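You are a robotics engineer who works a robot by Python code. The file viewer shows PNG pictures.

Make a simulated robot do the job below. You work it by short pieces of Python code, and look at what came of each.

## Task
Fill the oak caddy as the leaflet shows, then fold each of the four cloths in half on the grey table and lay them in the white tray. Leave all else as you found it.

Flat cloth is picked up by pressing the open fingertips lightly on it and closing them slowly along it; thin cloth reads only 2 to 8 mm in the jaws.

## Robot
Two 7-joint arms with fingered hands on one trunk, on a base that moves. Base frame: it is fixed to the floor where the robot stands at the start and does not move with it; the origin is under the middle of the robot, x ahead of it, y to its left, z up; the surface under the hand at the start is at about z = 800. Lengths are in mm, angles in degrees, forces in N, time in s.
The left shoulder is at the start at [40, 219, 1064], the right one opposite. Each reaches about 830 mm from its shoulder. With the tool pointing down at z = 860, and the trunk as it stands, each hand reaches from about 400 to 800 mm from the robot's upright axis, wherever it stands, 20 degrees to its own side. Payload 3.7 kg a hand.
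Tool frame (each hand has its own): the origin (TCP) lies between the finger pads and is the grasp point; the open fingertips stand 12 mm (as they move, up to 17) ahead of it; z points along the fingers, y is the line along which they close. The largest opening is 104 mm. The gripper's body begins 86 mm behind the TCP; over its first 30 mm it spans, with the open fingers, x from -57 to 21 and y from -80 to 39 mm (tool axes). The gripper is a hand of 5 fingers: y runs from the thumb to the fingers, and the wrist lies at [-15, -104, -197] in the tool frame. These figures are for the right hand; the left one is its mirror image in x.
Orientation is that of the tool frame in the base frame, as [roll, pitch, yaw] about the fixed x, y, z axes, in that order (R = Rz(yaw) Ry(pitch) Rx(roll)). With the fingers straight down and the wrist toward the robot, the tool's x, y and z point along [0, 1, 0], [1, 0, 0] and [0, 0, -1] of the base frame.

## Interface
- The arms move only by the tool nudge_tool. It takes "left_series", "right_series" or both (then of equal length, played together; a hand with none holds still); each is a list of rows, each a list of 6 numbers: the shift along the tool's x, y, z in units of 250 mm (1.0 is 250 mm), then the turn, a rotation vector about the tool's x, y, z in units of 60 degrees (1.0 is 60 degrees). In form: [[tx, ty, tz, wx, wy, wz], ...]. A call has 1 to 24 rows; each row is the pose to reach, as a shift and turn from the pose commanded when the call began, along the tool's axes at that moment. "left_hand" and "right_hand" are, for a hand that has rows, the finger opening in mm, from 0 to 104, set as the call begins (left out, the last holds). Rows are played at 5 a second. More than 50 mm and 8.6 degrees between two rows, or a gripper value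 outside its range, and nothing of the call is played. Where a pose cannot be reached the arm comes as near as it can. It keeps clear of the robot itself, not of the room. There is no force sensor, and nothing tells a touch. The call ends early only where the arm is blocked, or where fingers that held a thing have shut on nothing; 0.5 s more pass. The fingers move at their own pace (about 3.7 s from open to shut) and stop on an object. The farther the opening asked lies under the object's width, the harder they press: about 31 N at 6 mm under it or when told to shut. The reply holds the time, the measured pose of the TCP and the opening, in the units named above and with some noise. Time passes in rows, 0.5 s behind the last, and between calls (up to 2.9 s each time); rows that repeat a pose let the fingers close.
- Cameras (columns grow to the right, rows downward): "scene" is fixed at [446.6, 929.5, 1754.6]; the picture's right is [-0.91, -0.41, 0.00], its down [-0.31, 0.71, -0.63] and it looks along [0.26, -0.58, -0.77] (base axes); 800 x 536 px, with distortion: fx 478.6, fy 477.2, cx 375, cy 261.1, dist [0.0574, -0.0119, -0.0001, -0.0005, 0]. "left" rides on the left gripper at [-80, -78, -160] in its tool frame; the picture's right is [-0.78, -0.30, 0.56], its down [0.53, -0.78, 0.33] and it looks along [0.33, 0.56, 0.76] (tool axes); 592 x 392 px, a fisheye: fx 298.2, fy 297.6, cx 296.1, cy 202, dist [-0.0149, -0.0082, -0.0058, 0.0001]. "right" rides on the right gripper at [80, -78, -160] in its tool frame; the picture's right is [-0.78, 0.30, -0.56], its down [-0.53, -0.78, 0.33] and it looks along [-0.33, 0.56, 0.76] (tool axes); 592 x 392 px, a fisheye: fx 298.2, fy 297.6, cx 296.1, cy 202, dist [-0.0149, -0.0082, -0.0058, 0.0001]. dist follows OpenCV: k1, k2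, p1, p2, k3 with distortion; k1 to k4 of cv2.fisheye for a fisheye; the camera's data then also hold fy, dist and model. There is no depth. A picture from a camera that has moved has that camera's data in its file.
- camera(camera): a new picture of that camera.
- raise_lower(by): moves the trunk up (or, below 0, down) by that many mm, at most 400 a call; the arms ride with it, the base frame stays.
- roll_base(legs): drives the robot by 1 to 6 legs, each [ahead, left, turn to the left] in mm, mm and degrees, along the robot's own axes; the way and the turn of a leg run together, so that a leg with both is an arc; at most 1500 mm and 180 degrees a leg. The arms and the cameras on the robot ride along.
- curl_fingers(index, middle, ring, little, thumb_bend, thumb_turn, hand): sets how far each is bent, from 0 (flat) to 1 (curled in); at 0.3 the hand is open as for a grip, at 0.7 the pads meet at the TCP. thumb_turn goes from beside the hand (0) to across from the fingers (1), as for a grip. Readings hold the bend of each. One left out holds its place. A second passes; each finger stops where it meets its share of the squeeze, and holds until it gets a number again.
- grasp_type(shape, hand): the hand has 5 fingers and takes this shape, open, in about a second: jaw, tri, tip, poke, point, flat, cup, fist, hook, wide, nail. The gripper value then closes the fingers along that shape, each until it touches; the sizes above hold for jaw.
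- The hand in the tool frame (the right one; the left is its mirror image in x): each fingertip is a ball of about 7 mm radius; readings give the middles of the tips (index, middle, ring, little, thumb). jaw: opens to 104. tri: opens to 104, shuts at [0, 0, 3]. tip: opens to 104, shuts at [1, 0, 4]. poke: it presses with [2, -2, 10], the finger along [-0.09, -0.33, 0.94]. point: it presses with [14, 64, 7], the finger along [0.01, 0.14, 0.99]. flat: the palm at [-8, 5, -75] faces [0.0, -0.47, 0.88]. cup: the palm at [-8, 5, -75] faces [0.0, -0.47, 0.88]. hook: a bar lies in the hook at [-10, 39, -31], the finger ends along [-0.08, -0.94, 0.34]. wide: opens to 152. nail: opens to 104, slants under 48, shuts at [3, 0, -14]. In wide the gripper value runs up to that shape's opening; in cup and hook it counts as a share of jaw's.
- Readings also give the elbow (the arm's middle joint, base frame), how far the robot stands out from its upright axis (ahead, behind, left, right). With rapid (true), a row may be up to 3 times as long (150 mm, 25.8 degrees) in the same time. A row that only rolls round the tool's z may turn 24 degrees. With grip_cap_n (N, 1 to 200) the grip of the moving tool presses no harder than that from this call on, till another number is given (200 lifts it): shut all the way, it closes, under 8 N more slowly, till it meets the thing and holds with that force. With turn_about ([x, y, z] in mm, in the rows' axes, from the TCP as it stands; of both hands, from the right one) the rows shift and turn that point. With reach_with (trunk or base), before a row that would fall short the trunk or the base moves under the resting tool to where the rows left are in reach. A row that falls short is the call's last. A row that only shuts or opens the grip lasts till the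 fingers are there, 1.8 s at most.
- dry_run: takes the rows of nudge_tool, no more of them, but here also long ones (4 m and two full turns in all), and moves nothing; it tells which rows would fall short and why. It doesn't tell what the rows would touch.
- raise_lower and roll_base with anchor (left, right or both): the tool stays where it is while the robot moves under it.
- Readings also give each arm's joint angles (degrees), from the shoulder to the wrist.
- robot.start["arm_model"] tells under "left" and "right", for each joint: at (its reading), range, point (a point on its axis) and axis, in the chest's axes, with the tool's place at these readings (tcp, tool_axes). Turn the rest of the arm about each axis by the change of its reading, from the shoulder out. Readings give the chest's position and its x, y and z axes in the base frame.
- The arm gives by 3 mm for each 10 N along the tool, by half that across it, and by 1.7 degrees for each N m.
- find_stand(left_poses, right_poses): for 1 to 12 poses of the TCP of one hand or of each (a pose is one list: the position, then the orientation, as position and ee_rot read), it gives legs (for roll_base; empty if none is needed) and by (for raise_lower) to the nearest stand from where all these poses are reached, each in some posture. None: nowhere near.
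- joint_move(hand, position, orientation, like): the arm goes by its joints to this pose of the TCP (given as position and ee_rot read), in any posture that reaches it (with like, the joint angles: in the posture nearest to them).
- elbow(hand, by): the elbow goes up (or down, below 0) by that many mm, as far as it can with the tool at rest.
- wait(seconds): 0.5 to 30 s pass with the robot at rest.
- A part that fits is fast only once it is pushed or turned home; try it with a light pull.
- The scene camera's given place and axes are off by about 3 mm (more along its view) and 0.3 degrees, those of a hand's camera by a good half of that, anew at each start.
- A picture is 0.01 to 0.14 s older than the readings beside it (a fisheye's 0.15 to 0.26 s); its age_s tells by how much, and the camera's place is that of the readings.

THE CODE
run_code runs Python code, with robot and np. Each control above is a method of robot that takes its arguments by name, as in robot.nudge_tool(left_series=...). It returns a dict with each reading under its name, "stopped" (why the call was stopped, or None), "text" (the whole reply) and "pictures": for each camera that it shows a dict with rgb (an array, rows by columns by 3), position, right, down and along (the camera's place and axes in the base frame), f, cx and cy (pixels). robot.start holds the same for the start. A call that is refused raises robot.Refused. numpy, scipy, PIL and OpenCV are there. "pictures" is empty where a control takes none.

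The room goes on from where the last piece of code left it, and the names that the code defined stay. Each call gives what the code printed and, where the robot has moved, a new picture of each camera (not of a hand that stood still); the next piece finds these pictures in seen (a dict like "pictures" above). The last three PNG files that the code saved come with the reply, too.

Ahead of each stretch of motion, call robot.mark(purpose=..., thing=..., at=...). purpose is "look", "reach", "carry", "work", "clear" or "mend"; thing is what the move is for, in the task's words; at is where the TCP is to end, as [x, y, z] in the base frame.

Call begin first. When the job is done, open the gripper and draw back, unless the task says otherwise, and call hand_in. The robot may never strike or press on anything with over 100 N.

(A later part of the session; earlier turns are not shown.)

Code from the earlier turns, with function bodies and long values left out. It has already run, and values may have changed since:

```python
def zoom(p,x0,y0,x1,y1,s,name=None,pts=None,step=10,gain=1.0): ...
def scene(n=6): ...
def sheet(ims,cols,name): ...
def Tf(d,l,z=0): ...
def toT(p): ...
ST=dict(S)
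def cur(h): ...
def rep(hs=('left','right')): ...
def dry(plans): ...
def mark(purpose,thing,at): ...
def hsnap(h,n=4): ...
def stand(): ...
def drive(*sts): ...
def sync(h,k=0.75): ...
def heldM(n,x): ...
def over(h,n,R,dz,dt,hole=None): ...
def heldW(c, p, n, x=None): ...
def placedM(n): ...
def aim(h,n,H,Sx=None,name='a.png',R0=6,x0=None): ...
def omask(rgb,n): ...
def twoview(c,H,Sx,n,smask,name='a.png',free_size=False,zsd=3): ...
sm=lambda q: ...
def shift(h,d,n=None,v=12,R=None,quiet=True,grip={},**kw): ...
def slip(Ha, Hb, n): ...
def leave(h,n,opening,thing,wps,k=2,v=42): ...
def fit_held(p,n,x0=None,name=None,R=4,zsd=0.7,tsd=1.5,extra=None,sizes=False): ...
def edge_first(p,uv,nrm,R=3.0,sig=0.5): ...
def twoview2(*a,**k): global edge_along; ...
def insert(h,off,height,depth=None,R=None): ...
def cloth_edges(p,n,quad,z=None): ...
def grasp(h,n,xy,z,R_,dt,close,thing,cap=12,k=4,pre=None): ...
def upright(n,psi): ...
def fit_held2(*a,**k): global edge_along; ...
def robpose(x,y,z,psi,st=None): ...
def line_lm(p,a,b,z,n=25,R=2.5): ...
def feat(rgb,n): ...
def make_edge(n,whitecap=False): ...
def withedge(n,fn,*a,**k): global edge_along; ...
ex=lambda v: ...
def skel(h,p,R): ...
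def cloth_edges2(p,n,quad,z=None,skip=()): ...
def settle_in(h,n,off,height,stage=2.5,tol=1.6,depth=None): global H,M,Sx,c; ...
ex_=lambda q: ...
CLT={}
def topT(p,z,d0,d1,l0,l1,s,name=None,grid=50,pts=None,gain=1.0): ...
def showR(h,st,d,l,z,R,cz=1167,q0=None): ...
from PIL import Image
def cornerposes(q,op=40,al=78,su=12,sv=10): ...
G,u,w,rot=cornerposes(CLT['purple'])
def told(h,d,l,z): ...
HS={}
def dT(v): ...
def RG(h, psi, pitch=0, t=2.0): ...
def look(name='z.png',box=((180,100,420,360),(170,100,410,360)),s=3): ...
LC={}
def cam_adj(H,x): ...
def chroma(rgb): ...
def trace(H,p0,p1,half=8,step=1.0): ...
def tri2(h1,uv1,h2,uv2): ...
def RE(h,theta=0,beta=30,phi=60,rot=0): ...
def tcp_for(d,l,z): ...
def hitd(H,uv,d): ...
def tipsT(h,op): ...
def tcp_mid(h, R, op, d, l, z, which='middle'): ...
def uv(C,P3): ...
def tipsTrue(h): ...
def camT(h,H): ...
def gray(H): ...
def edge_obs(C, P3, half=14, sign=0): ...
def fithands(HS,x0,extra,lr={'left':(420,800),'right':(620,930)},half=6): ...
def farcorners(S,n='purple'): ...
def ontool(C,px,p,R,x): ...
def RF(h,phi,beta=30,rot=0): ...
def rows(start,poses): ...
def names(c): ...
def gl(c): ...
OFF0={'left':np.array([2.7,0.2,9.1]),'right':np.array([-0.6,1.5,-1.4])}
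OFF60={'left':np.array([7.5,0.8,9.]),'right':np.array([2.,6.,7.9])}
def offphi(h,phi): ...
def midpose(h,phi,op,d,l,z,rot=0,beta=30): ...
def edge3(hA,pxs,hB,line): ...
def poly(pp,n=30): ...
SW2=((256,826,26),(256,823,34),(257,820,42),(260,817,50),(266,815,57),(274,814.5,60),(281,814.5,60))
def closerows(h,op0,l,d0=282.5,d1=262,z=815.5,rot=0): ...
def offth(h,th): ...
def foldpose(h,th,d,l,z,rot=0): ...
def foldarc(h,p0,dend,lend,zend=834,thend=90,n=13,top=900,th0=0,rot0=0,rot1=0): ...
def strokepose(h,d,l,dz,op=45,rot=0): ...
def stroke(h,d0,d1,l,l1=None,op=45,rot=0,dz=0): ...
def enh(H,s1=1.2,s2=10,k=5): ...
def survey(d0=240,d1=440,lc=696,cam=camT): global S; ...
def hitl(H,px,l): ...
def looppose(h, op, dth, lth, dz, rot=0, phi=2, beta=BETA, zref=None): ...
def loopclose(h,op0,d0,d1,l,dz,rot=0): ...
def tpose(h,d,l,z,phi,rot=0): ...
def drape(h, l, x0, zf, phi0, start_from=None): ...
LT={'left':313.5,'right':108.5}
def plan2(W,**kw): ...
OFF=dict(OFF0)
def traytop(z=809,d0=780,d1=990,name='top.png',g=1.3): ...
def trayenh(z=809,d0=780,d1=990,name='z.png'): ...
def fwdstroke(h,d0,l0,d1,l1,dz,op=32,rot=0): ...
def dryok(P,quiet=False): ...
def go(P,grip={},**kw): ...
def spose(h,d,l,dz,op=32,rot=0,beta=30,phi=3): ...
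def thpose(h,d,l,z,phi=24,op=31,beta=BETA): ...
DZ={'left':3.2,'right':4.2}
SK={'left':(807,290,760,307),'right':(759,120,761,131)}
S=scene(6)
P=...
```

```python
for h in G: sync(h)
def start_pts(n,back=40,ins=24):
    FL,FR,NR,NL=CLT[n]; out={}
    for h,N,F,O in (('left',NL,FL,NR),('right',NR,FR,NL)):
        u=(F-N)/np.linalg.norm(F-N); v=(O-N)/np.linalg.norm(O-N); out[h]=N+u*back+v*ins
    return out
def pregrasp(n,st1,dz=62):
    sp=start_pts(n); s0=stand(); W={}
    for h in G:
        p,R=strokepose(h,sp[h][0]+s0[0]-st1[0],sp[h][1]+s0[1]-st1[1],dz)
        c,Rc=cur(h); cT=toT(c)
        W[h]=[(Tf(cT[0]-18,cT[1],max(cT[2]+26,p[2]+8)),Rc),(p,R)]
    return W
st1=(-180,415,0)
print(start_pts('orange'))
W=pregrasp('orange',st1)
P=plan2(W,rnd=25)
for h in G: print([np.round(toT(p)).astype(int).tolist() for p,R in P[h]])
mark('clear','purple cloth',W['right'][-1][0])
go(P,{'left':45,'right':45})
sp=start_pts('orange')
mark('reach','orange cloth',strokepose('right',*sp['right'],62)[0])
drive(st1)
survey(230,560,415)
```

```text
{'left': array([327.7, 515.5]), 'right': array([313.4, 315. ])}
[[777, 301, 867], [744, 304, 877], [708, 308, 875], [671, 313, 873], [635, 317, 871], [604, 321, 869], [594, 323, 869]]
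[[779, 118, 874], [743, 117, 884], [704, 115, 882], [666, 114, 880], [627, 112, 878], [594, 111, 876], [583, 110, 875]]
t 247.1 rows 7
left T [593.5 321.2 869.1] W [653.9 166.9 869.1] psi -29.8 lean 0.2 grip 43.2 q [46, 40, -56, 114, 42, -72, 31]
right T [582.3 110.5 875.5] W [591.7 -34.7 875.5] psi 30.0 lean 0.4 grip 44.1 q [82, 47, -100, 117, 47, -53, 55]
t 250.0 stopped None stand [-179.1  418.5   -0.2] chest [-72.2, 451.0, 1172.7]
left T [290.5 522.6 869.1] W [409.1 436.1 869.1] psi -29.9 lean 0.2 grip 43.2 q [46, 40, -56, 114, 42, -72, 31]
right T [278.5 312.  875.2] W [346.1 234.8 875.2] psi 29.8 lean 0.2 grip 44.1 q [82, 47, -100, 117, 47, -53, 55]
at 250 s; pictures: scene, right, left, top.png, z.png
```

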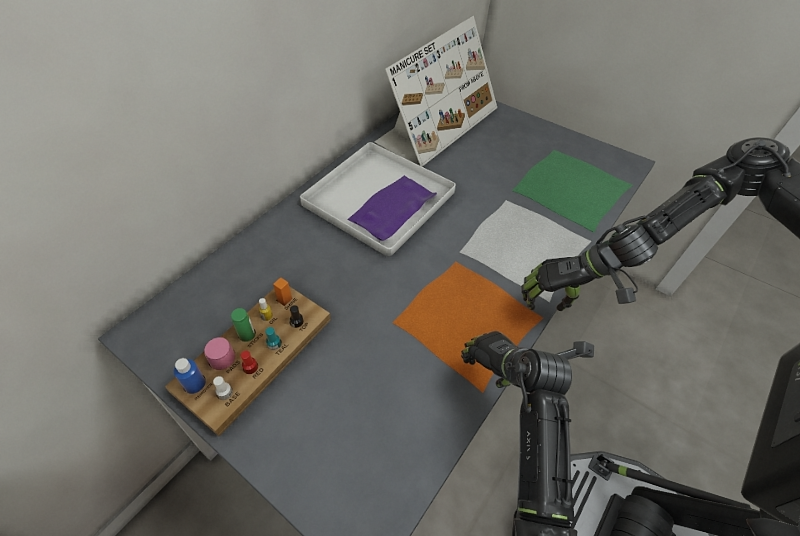

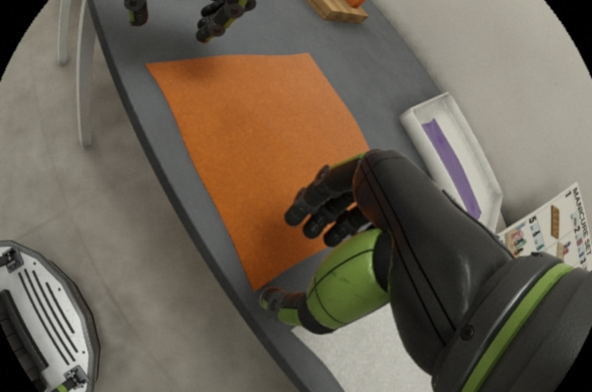

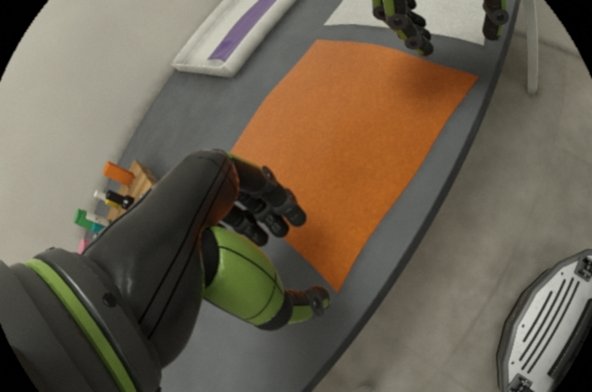

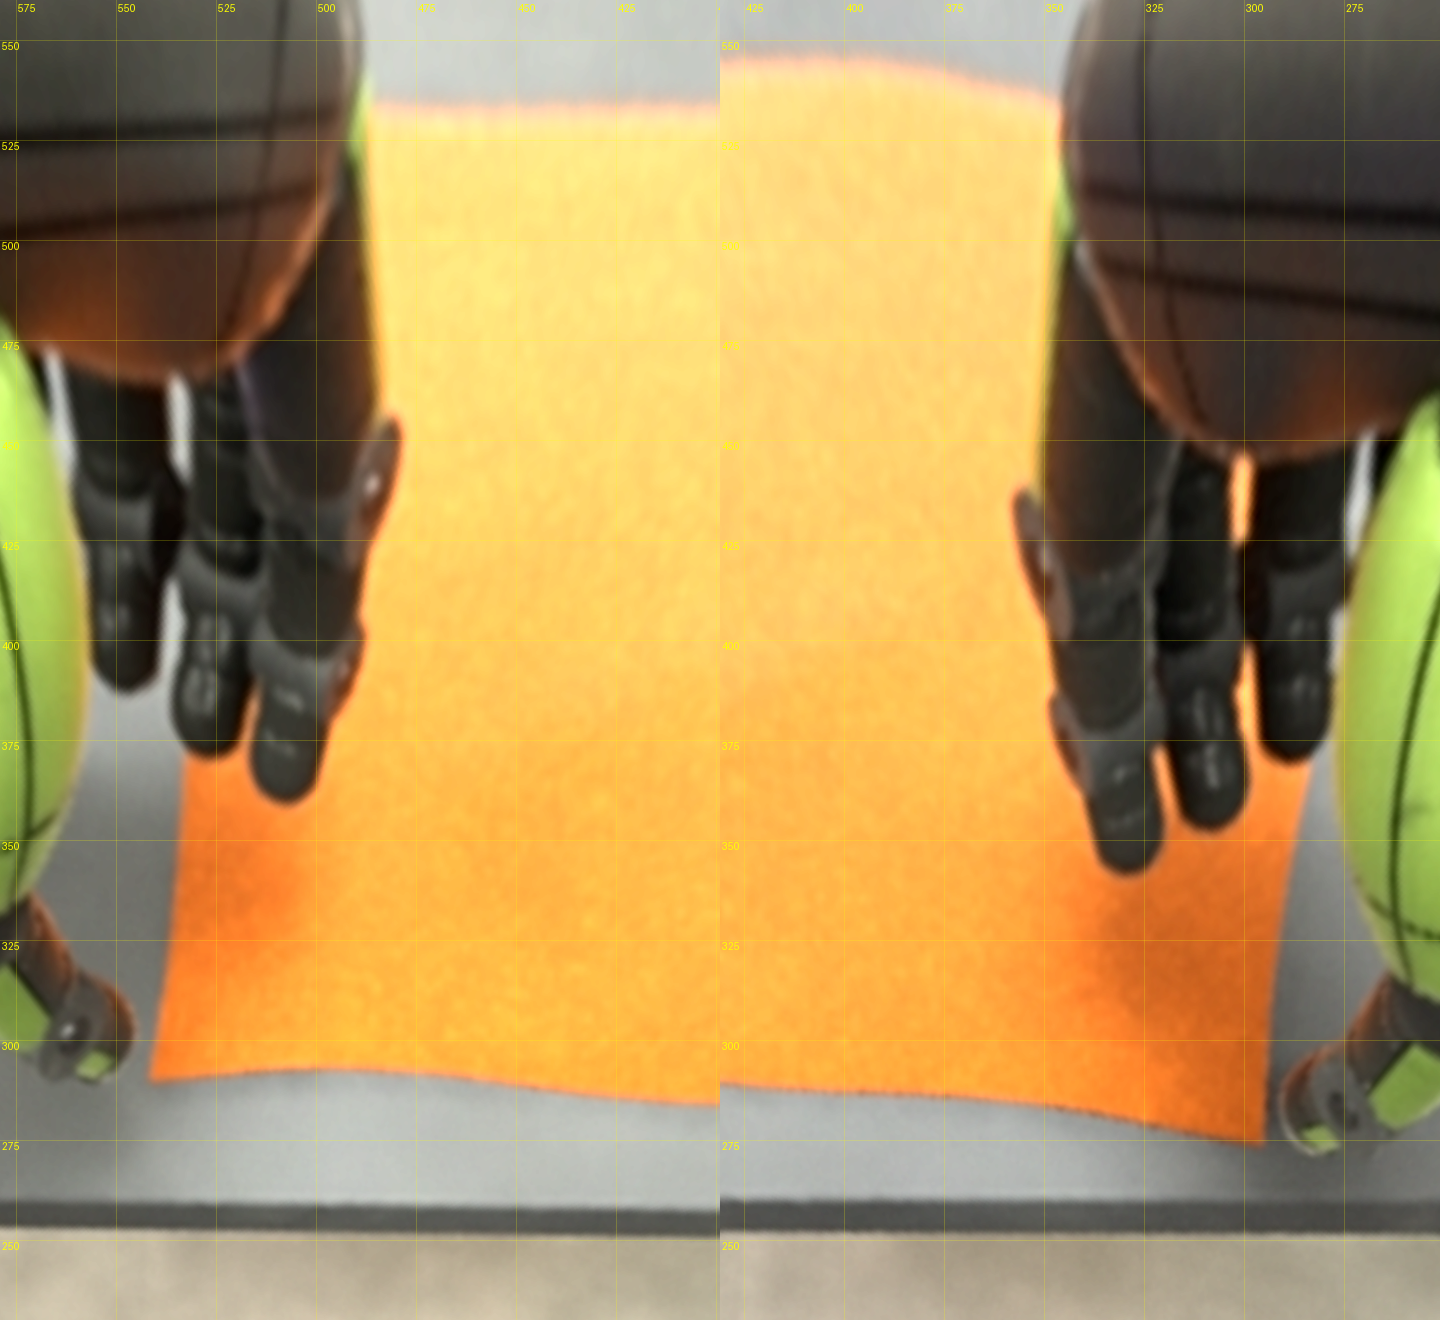

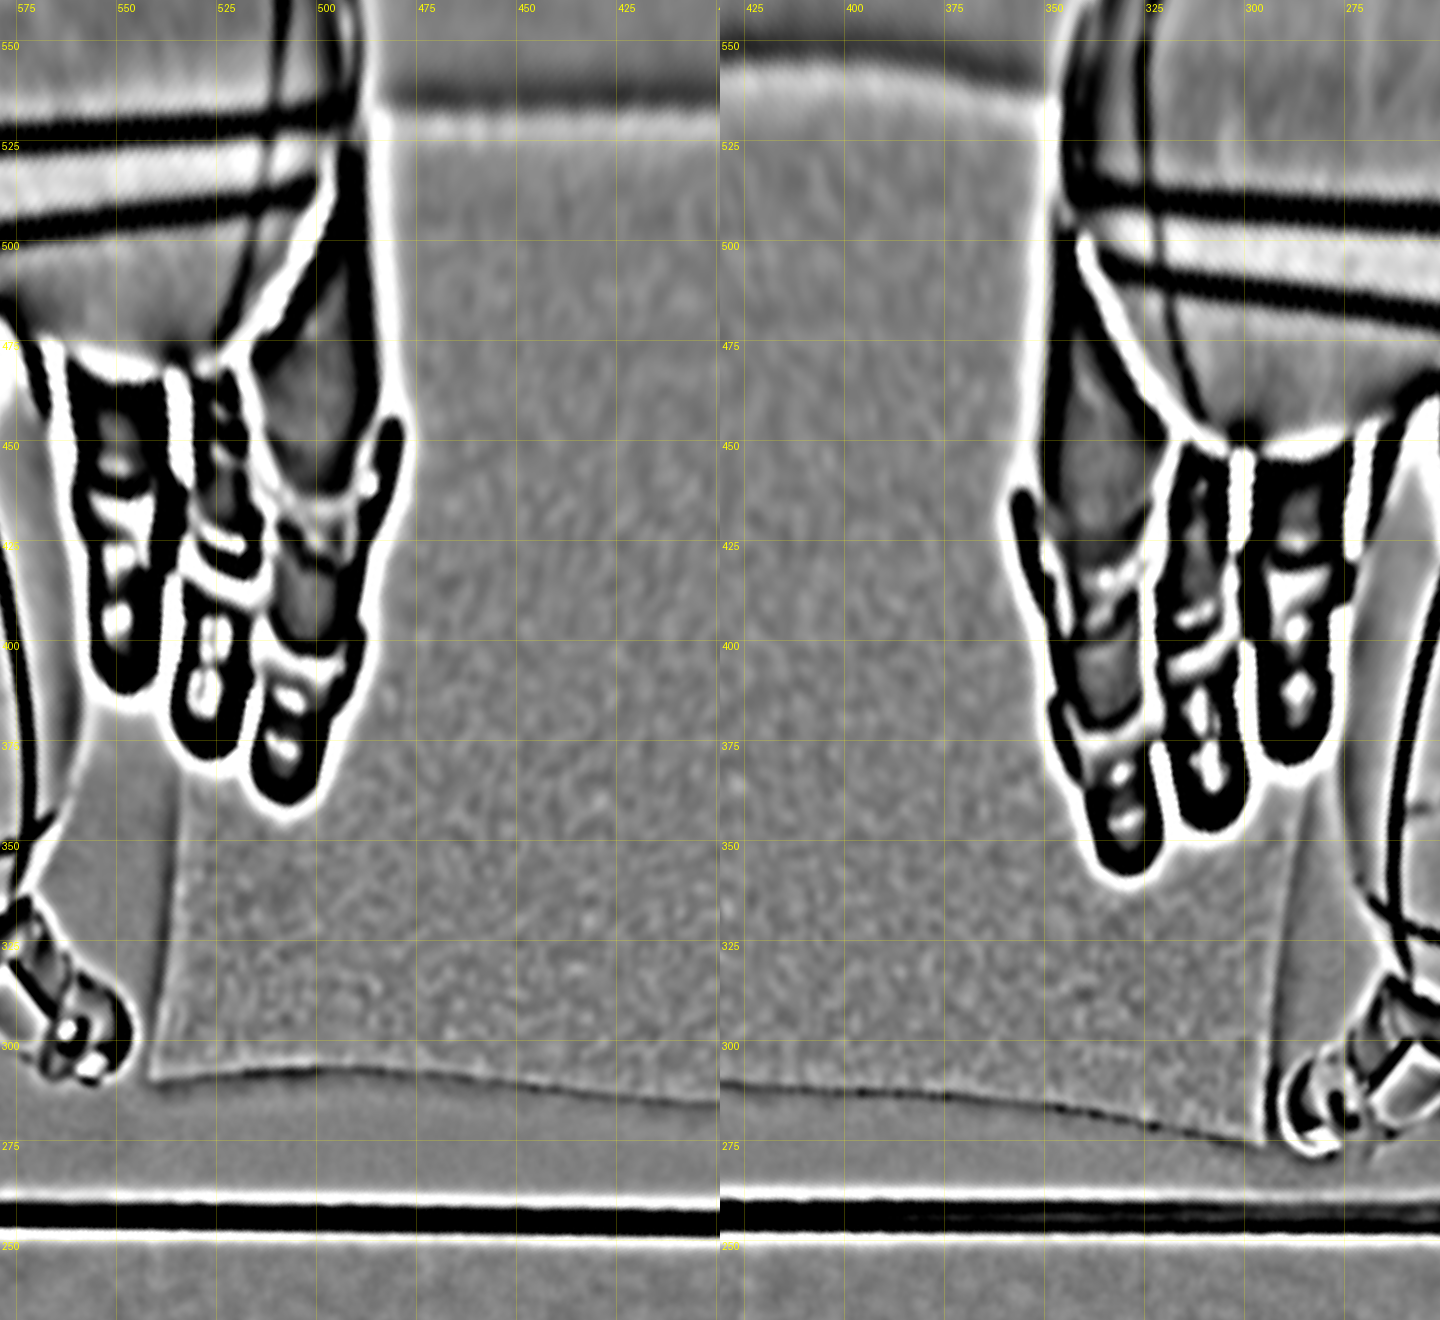

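```python
def hemstroke(sp,d1,l1=None):
    St={}
    n=max(len(stroke(h,sp[h][0],d1[h],sp[h][1])) for h in G)-2
    fs=[0.5*(i/n)+0.5*(0.5-0.5*np.cos(np.pi*i/n)) for i in range(n+1)]
    for h in G:
        la=sp[h][1]; lb=la if l1 is None else l1[h]
        St[h]=[strokepose(h,sp[h][0]+(d1[h]-sp[h][0])*f,la+(lb-la)*f,0) for f in fs]
    A=plan2({h:[strokepose(h,sp[h][0],sp[h][1],4)] for h in G},v=30)
    return {h:A[h]+St[h] for h in G}
sp={'left':np.array([330,515.]),'right':np.array([313.5,317.])}
P=hemstroke(sp,{'left':277,'right':277.5},{'left':516,'right':317.5})
for h in G: print([np.round(toT(p),1).tolist() for p,R in P[h]])
mark('work','orange cloth',P['right'][-1][0])
go(P)
survey(200,520,416)
```

```text
[[291.6, 522.2, 858.7], [293.7, 521.2, 836.3], [295.6, 520.3, 817.3], [296.3, 520.0, 810.6], [296.3, 520.0, 806.6], [290.1, 520.1, 806.6], [280.8, 520.3, 806.6], [269.8, 520.5, 806.6], [258.7, 520.7, 806.6], [249.4, 520.9, 806.6], [243.3, 521.0, 806.6]]
[[279.3, 311.7, 864.9], [281.0, 311.1, 842.8], [282.5, 310.5, 824.0], [283.1, 310.3, 817.4], [283.1, 310.3, 813.4], [278.8, 310.3, 813.4], [272.6, 310.4, 813.4], [265.1, 310.5, 813.4], [257.6, 310.6, 813.4], [251.3, 310.7, 813.4], [247.1, 310.8, 813.4]]
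t 252.7 rows 11
left T [243.2 520.9 807.2] W [362.8 446.  807.2] psi -30.0 lean 0.3 grip 44.7 q [35, 42, -58, 118, 31, -67, 35]
right T [248.5 311.3 815.3] W [316.9 241.4 815.3] psi 29.7 lean 0.4 grip 44.4 q [72, 47, -102, 118, 33, -52, 61]
at 253 s; pictures: scene, right, left, top.png, z.png
```

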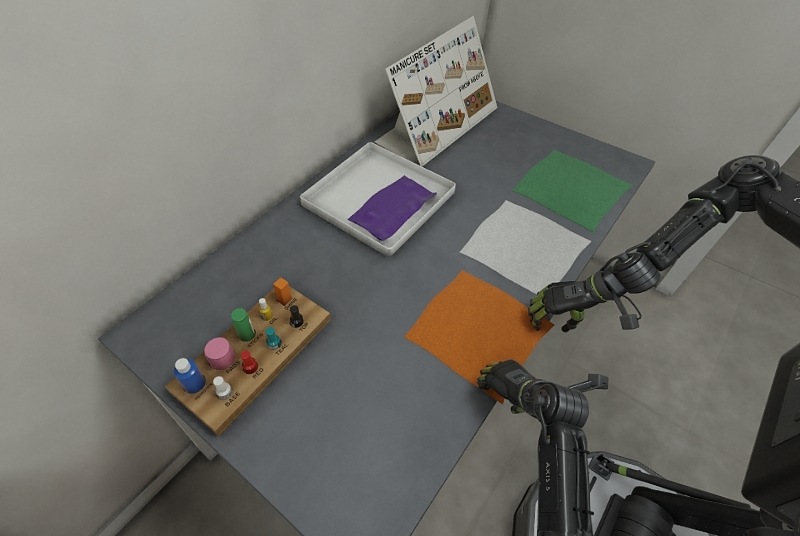

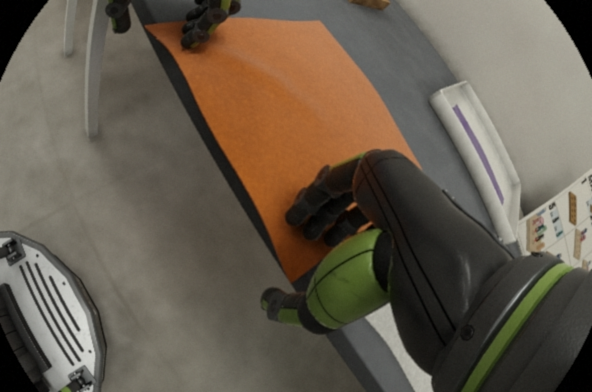

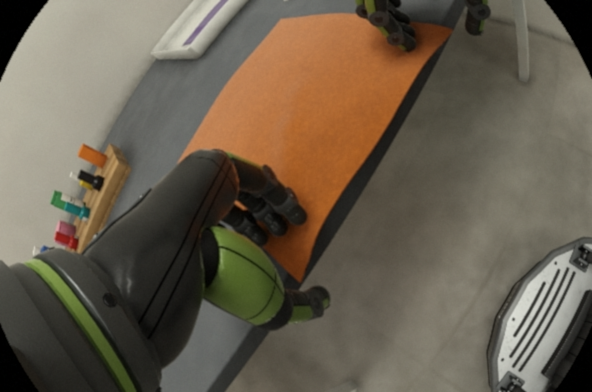

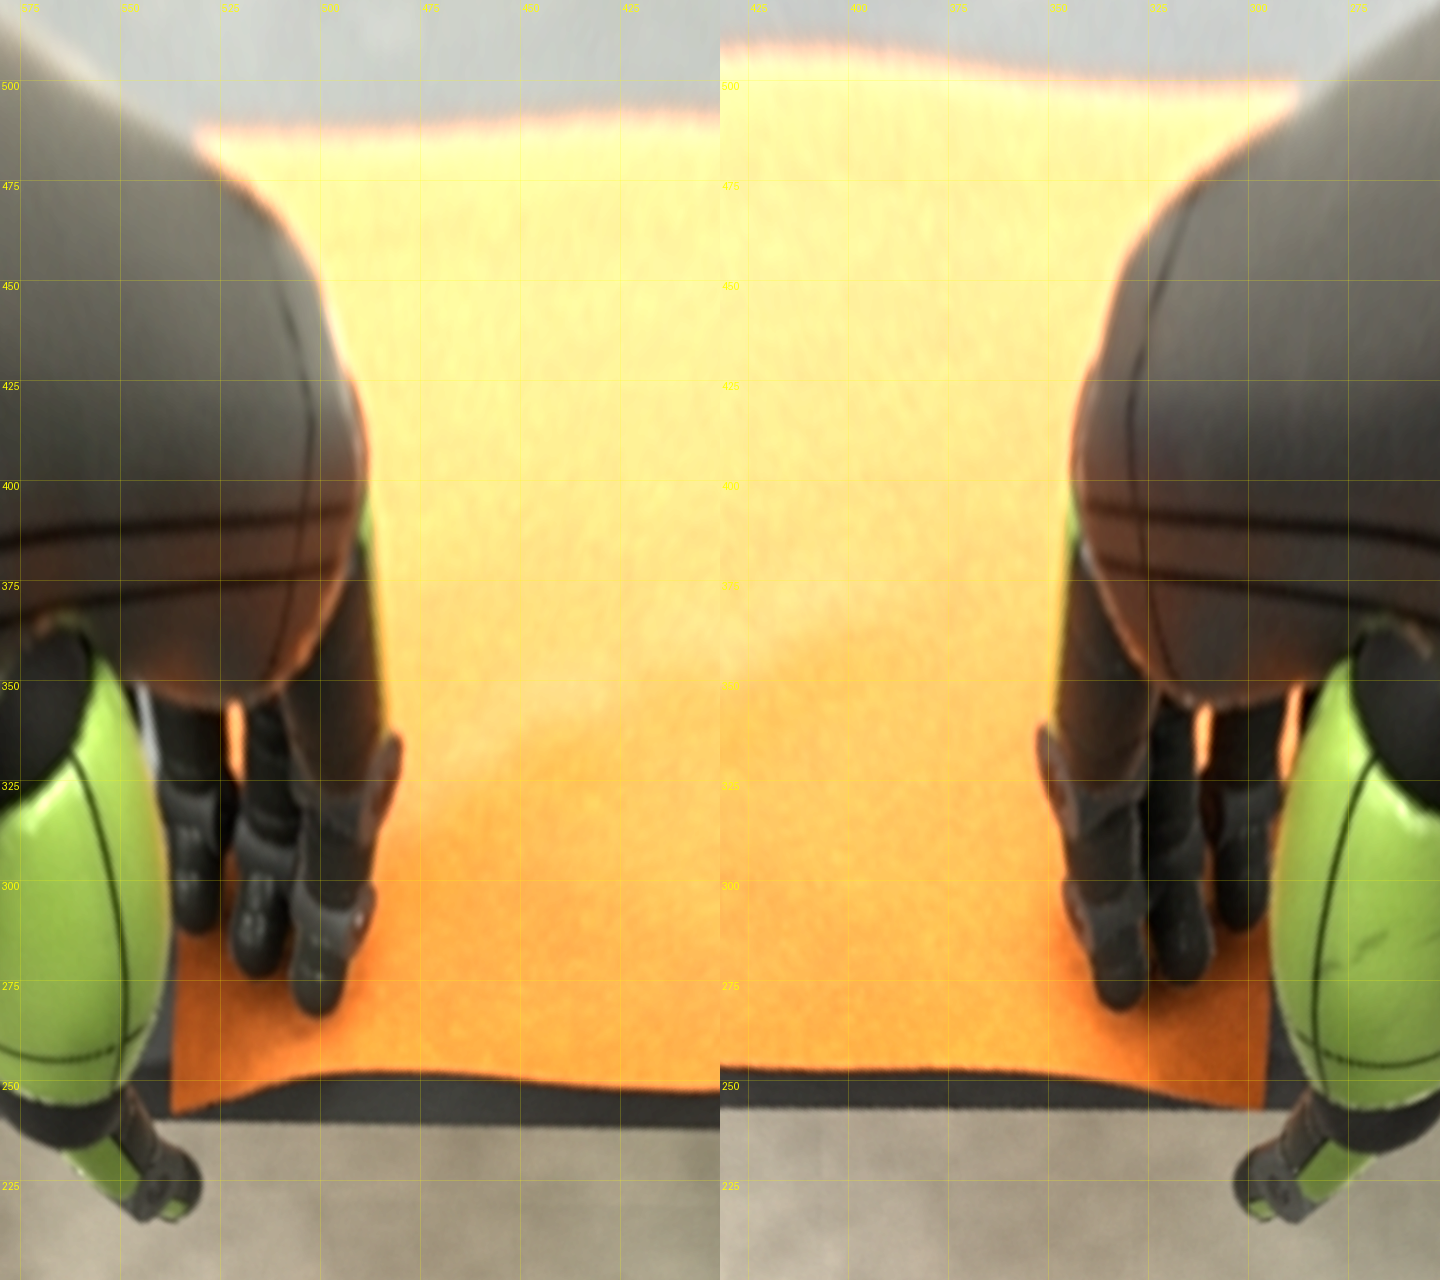

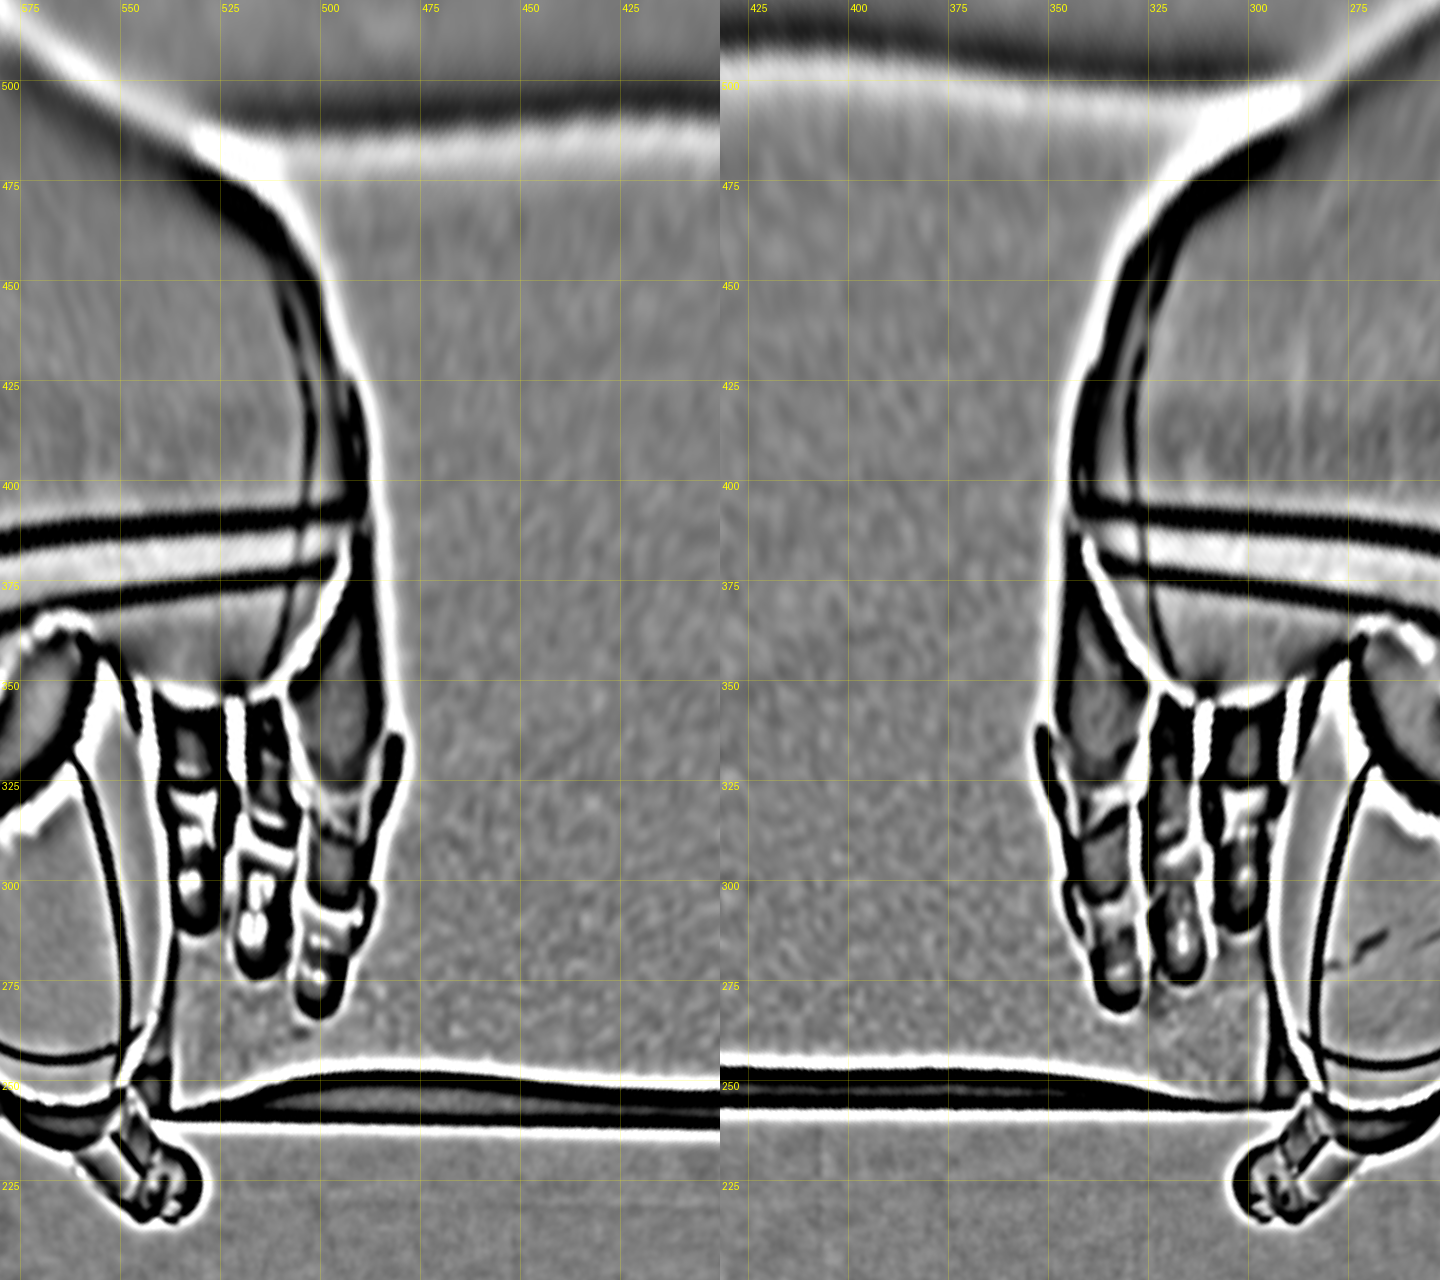

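```python
sheet([zoom(HS['left'],270,250,340,300,8,gain=1.6),zoom(HS['right'],110,0,180,50,8,gain=1.6),zoom(HS['left'],420,5,490,55,8,gain=1.6),zoom(HS['right'],255,250,325,300,8,gain=1.6)],2,'z.png')
topT(S,805,200,580,230,600,3,'top.png',grid=25,gain=1.3)
```

```text
at 253 s; pictures: z.png, top.png
```

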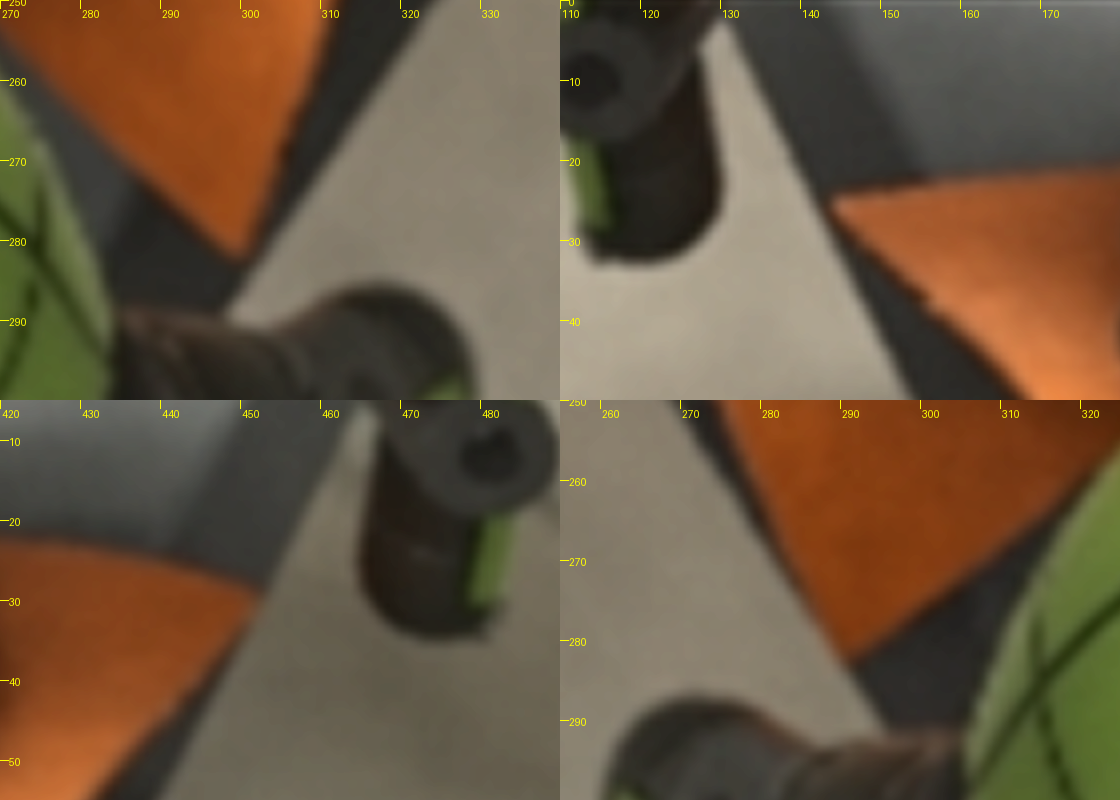

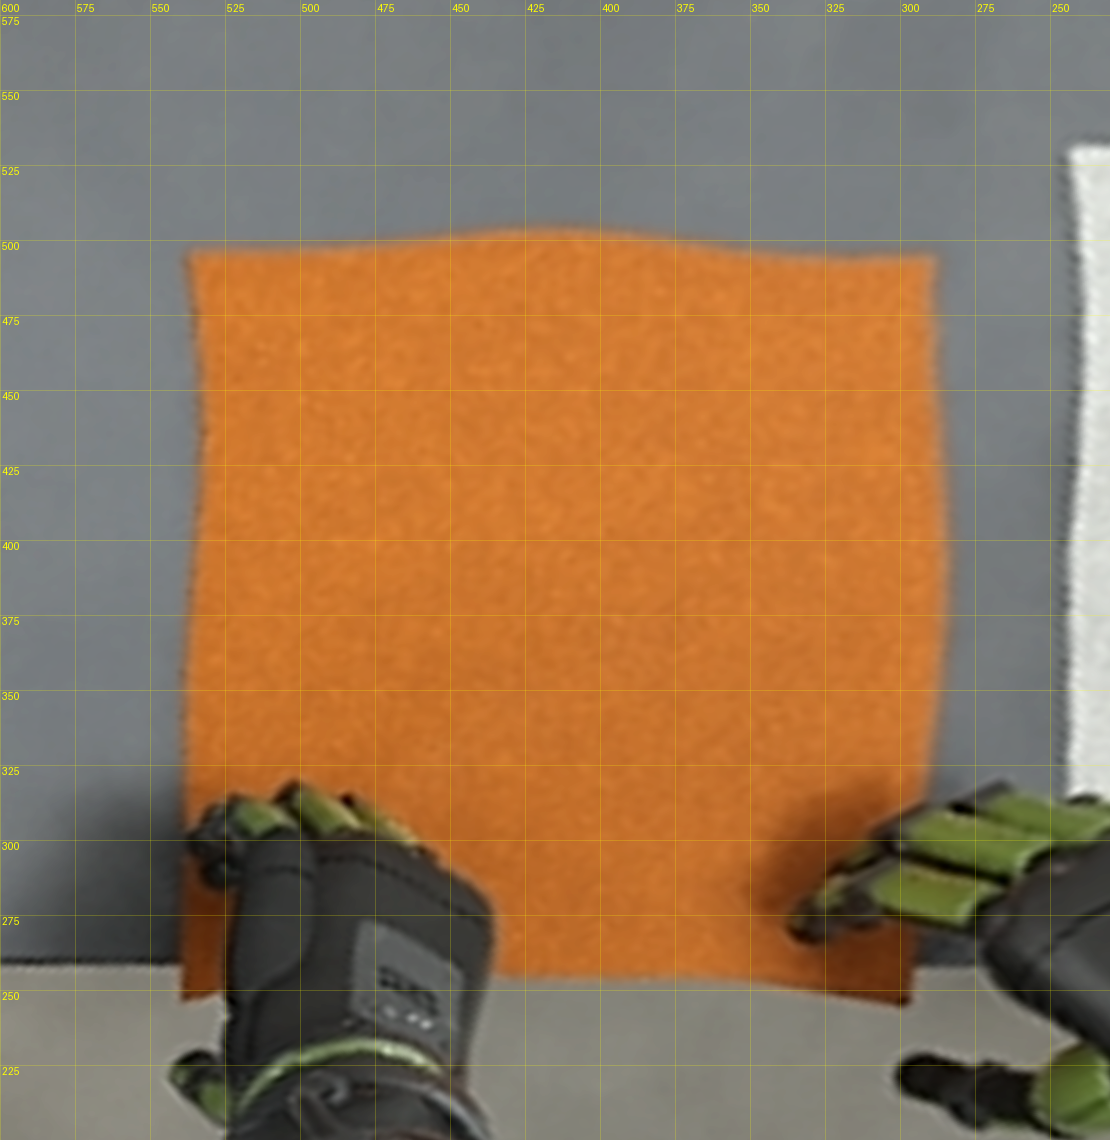

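```python
LH={'left':524.,'right':311.5}; l0={'left':516,'right':317.5}
def swing(h,la,lb,d0=268):
    return [midpose(h,3,45,d0,la,821),midpose(h,11,45,(d0+256)/2,la+(lb-la)*0.4,826),midpose(h,19,45,256,la+(lb-la)*0.8,826)]+[midpose(h,ph,45,d,lb,z) for d,z,ph in SW2]
P={h:[strokepose(h,d,l0[h],0) for d in (272.5,268,268)]+swing(h,l0[h],LH[h]) for h in G}
mark('reach','orange cloth',P['right'][-1][0])
go(P)
OFF=dict(OFF60)
S=scene(6); topT(S,805,200,580,230,600,3,'top.png',grid=25,gain=1.3)
look()
```

```text
! right off by [-2.3  0.6  3.1] 0.5 deg
t 256.5 rows 13
left T [252.4 522.8 781.4] W [372.2 445.6 781.4] psi -30.2 lean 59.9 grip 44.4 q [-17, 9, -7, 96, -44, 28, 50]
right T [255.5 306.1 786. ] W [322.4 234.6 786. ] psi 29.9 lean 60.5 grip 45.0 q [25, 48, -84, 96, -100, -52, 145]
at 257 s; pictures: scene, right, left, top.png, z.png
```

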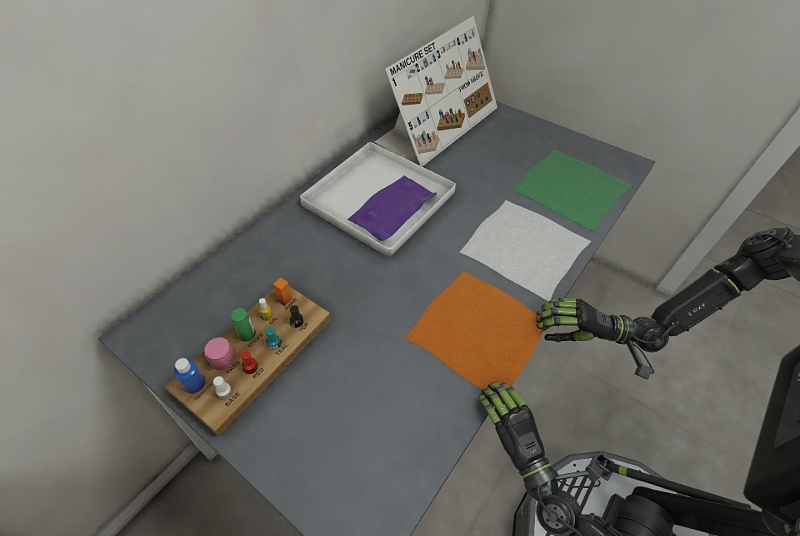

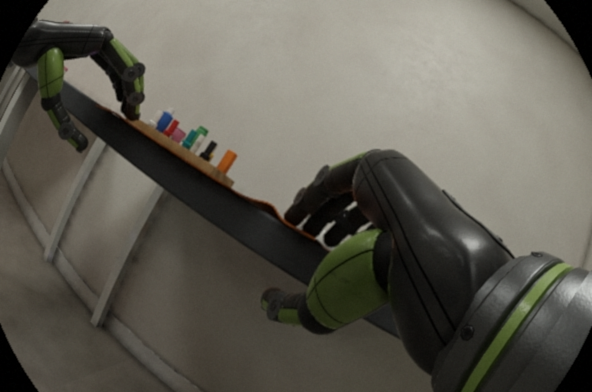

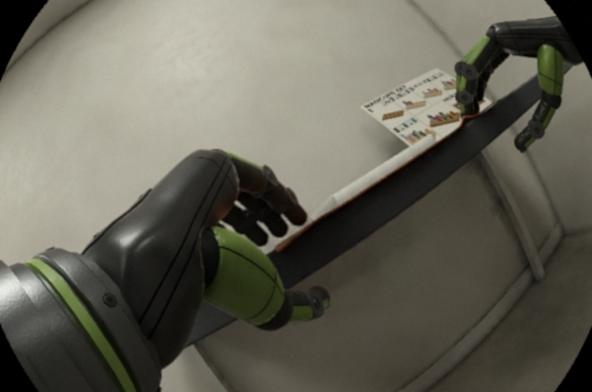

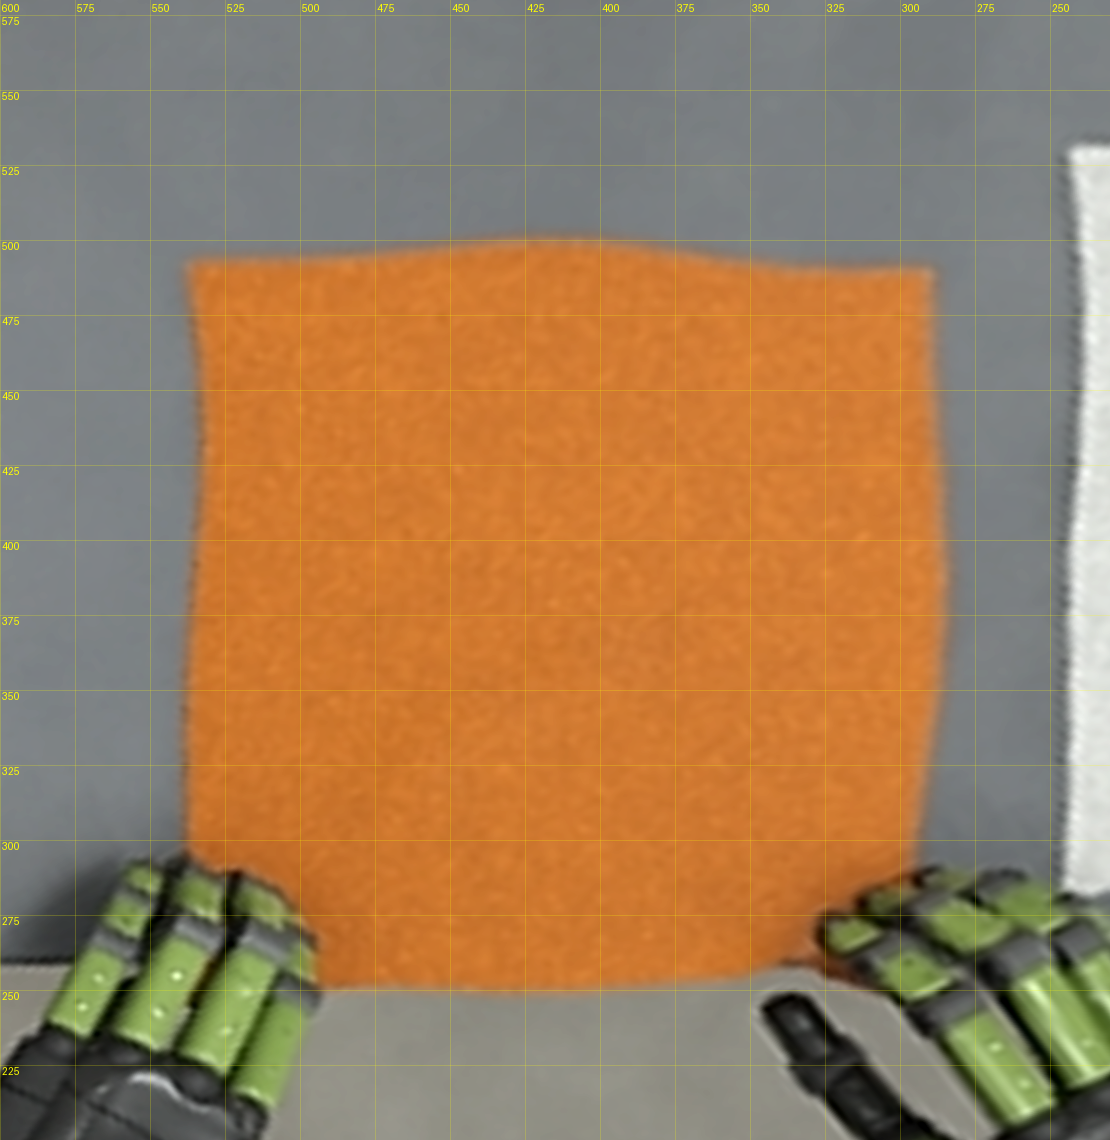

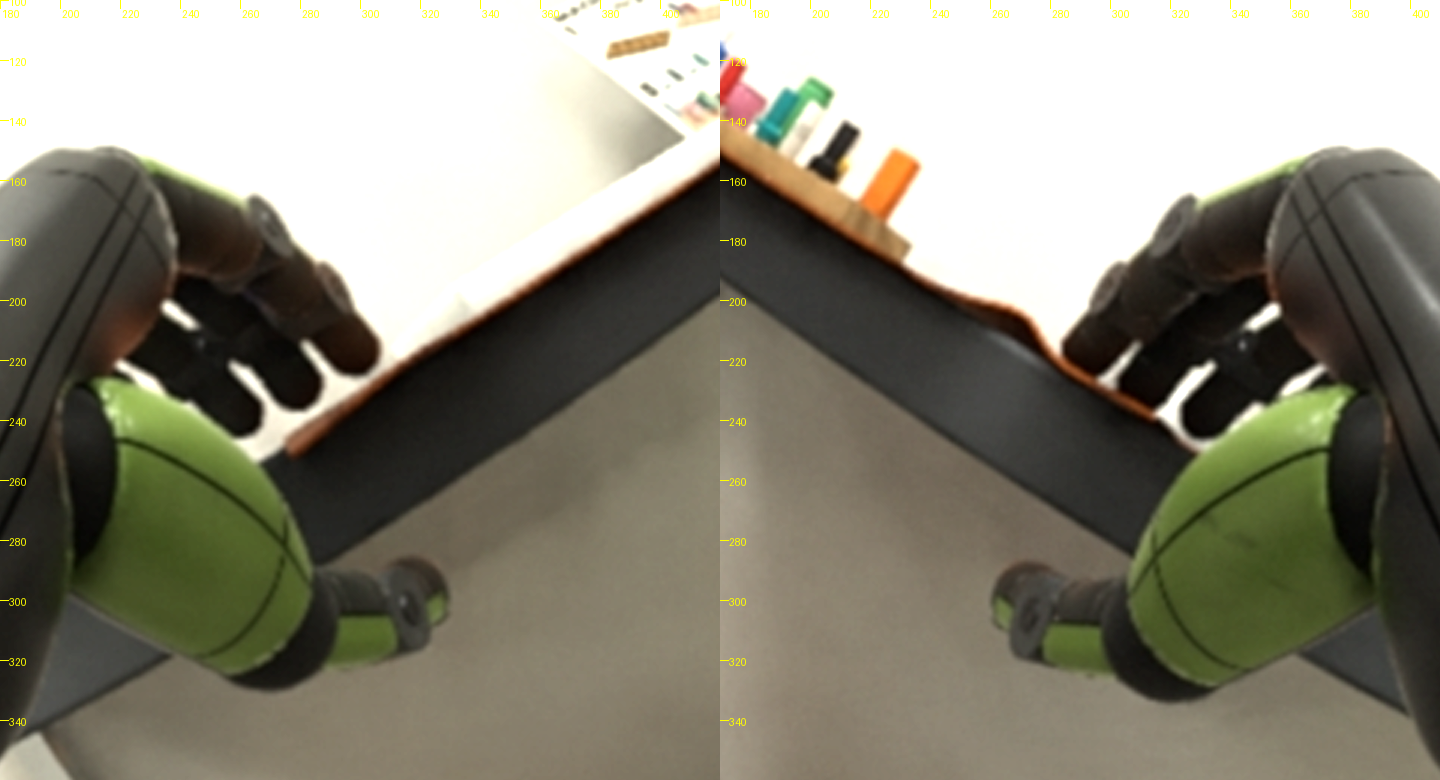

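```python
print([ (j['range']) for j in robot.start['arm_model']['right']['joints']] if 'joints' in robot.start['arm_model']['right'] else robot.start['arm_model']['right'])
print(ST['left_elbow'] if 'left_elbow' in ST else [k for k in ST])
def foldplan(h,l,far,lend=None):
    cr=closerows(h,44,l); p,R=cr[-1]; o=OFF60[h]; p0=toT(p)+o
    pb=[foldpose(h,0,p0[0]-64*f,p0[1],p0[2]+27*g) for f,g in ((0.1,0.2),(0.35,0.5),(0.65,0.78),(0.9,0.95),(1,1))]
    return cr,pb,foldarc(h,p0+[-64,0,27],far-27,p0[1] if lend is None else lend,top=905)
for h in G:
    a,b,c=foldplan(h,LH[h],420); print(h,toT(a[-1][0])+OFF60[h]); dry({h:a[-1:]+b+c})
for h in G:
    H=HS[h]; LC[h]=camT(h,H)
sheet([zoom(HS['left'],250,190,370,280,6,gain=2.2),zoom(HS['right'],220,170,340,260,6,gain=2.2),zoom(HS['left'],430,70,550,160,6,gain=2.2),zoom(HS['right'],60,70,180,160,6,gain=2.2)],2,'z.png')
```

```text
{'at': [118.61, 34.39, -79.72, 114.85, 85.76, -97.58, 79.36], 'range': [[-66.0, 170.0], [-23.0, 147.0], [-147.0, 147.0], [2.0, 144.0], [-164.0, 164.0], [-115.0, 115.0], [-172.0, 172.0]], 'point': [[38.7, -151.8, 0.5], [38.7, -220.3, 0.4], [107.5, -274.1, 38.0], [276.3, -383.4, 134.3], [298.5, -295.6, 165.5], [310.6, -101.7, 209.1], [343.9, -101.4, 165.4]], 'axis': [[0.0, -1.0, -0.0011], [0.48, 0.001, -0.8773], [0.7239, -0.5653, 0.3954], [-0.5607, -0.1482, 0.8147], [0.0605, 0.9739, 0.2188], [0.7821, -0.1824, 0.5958], [0.6067, 0.0054, -0.7949]], 'slides': [False, False, False, False, False, False, False], 'tcp': [416.1, -85.6, 12.6], 'tool_axes': [[-0.005, 1.0, 0.0029], [1.0, 0.005, 0.0062], [0.0062, 0.003, -1.0]]}
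[-38.0, 719.1, 867.9]
left [250.7 517.8 812.8]
every row is in reach
left fingertips at the last pose, as now bent (base frame): [[523.0, 388.0, 815.0], [528.0, 401.0, 806.0], [533.0, 417.0, 799.0], [545.0, 431.0, 801.0], [478.0, 420.0, 838.0]]
right [250.7 317.7 812.8]
every row is in reach
right fingertips at the last pose, as now bent (base frame): [[486.0, 219.0, 823.0], [482.0, 204.0, 814.0], [480.0, 188.0, 808.0], [483.0, 170.0, 810.0], [430.0, 211.0, 847.0]]
at 257 s; pictures: scene, z.png
```

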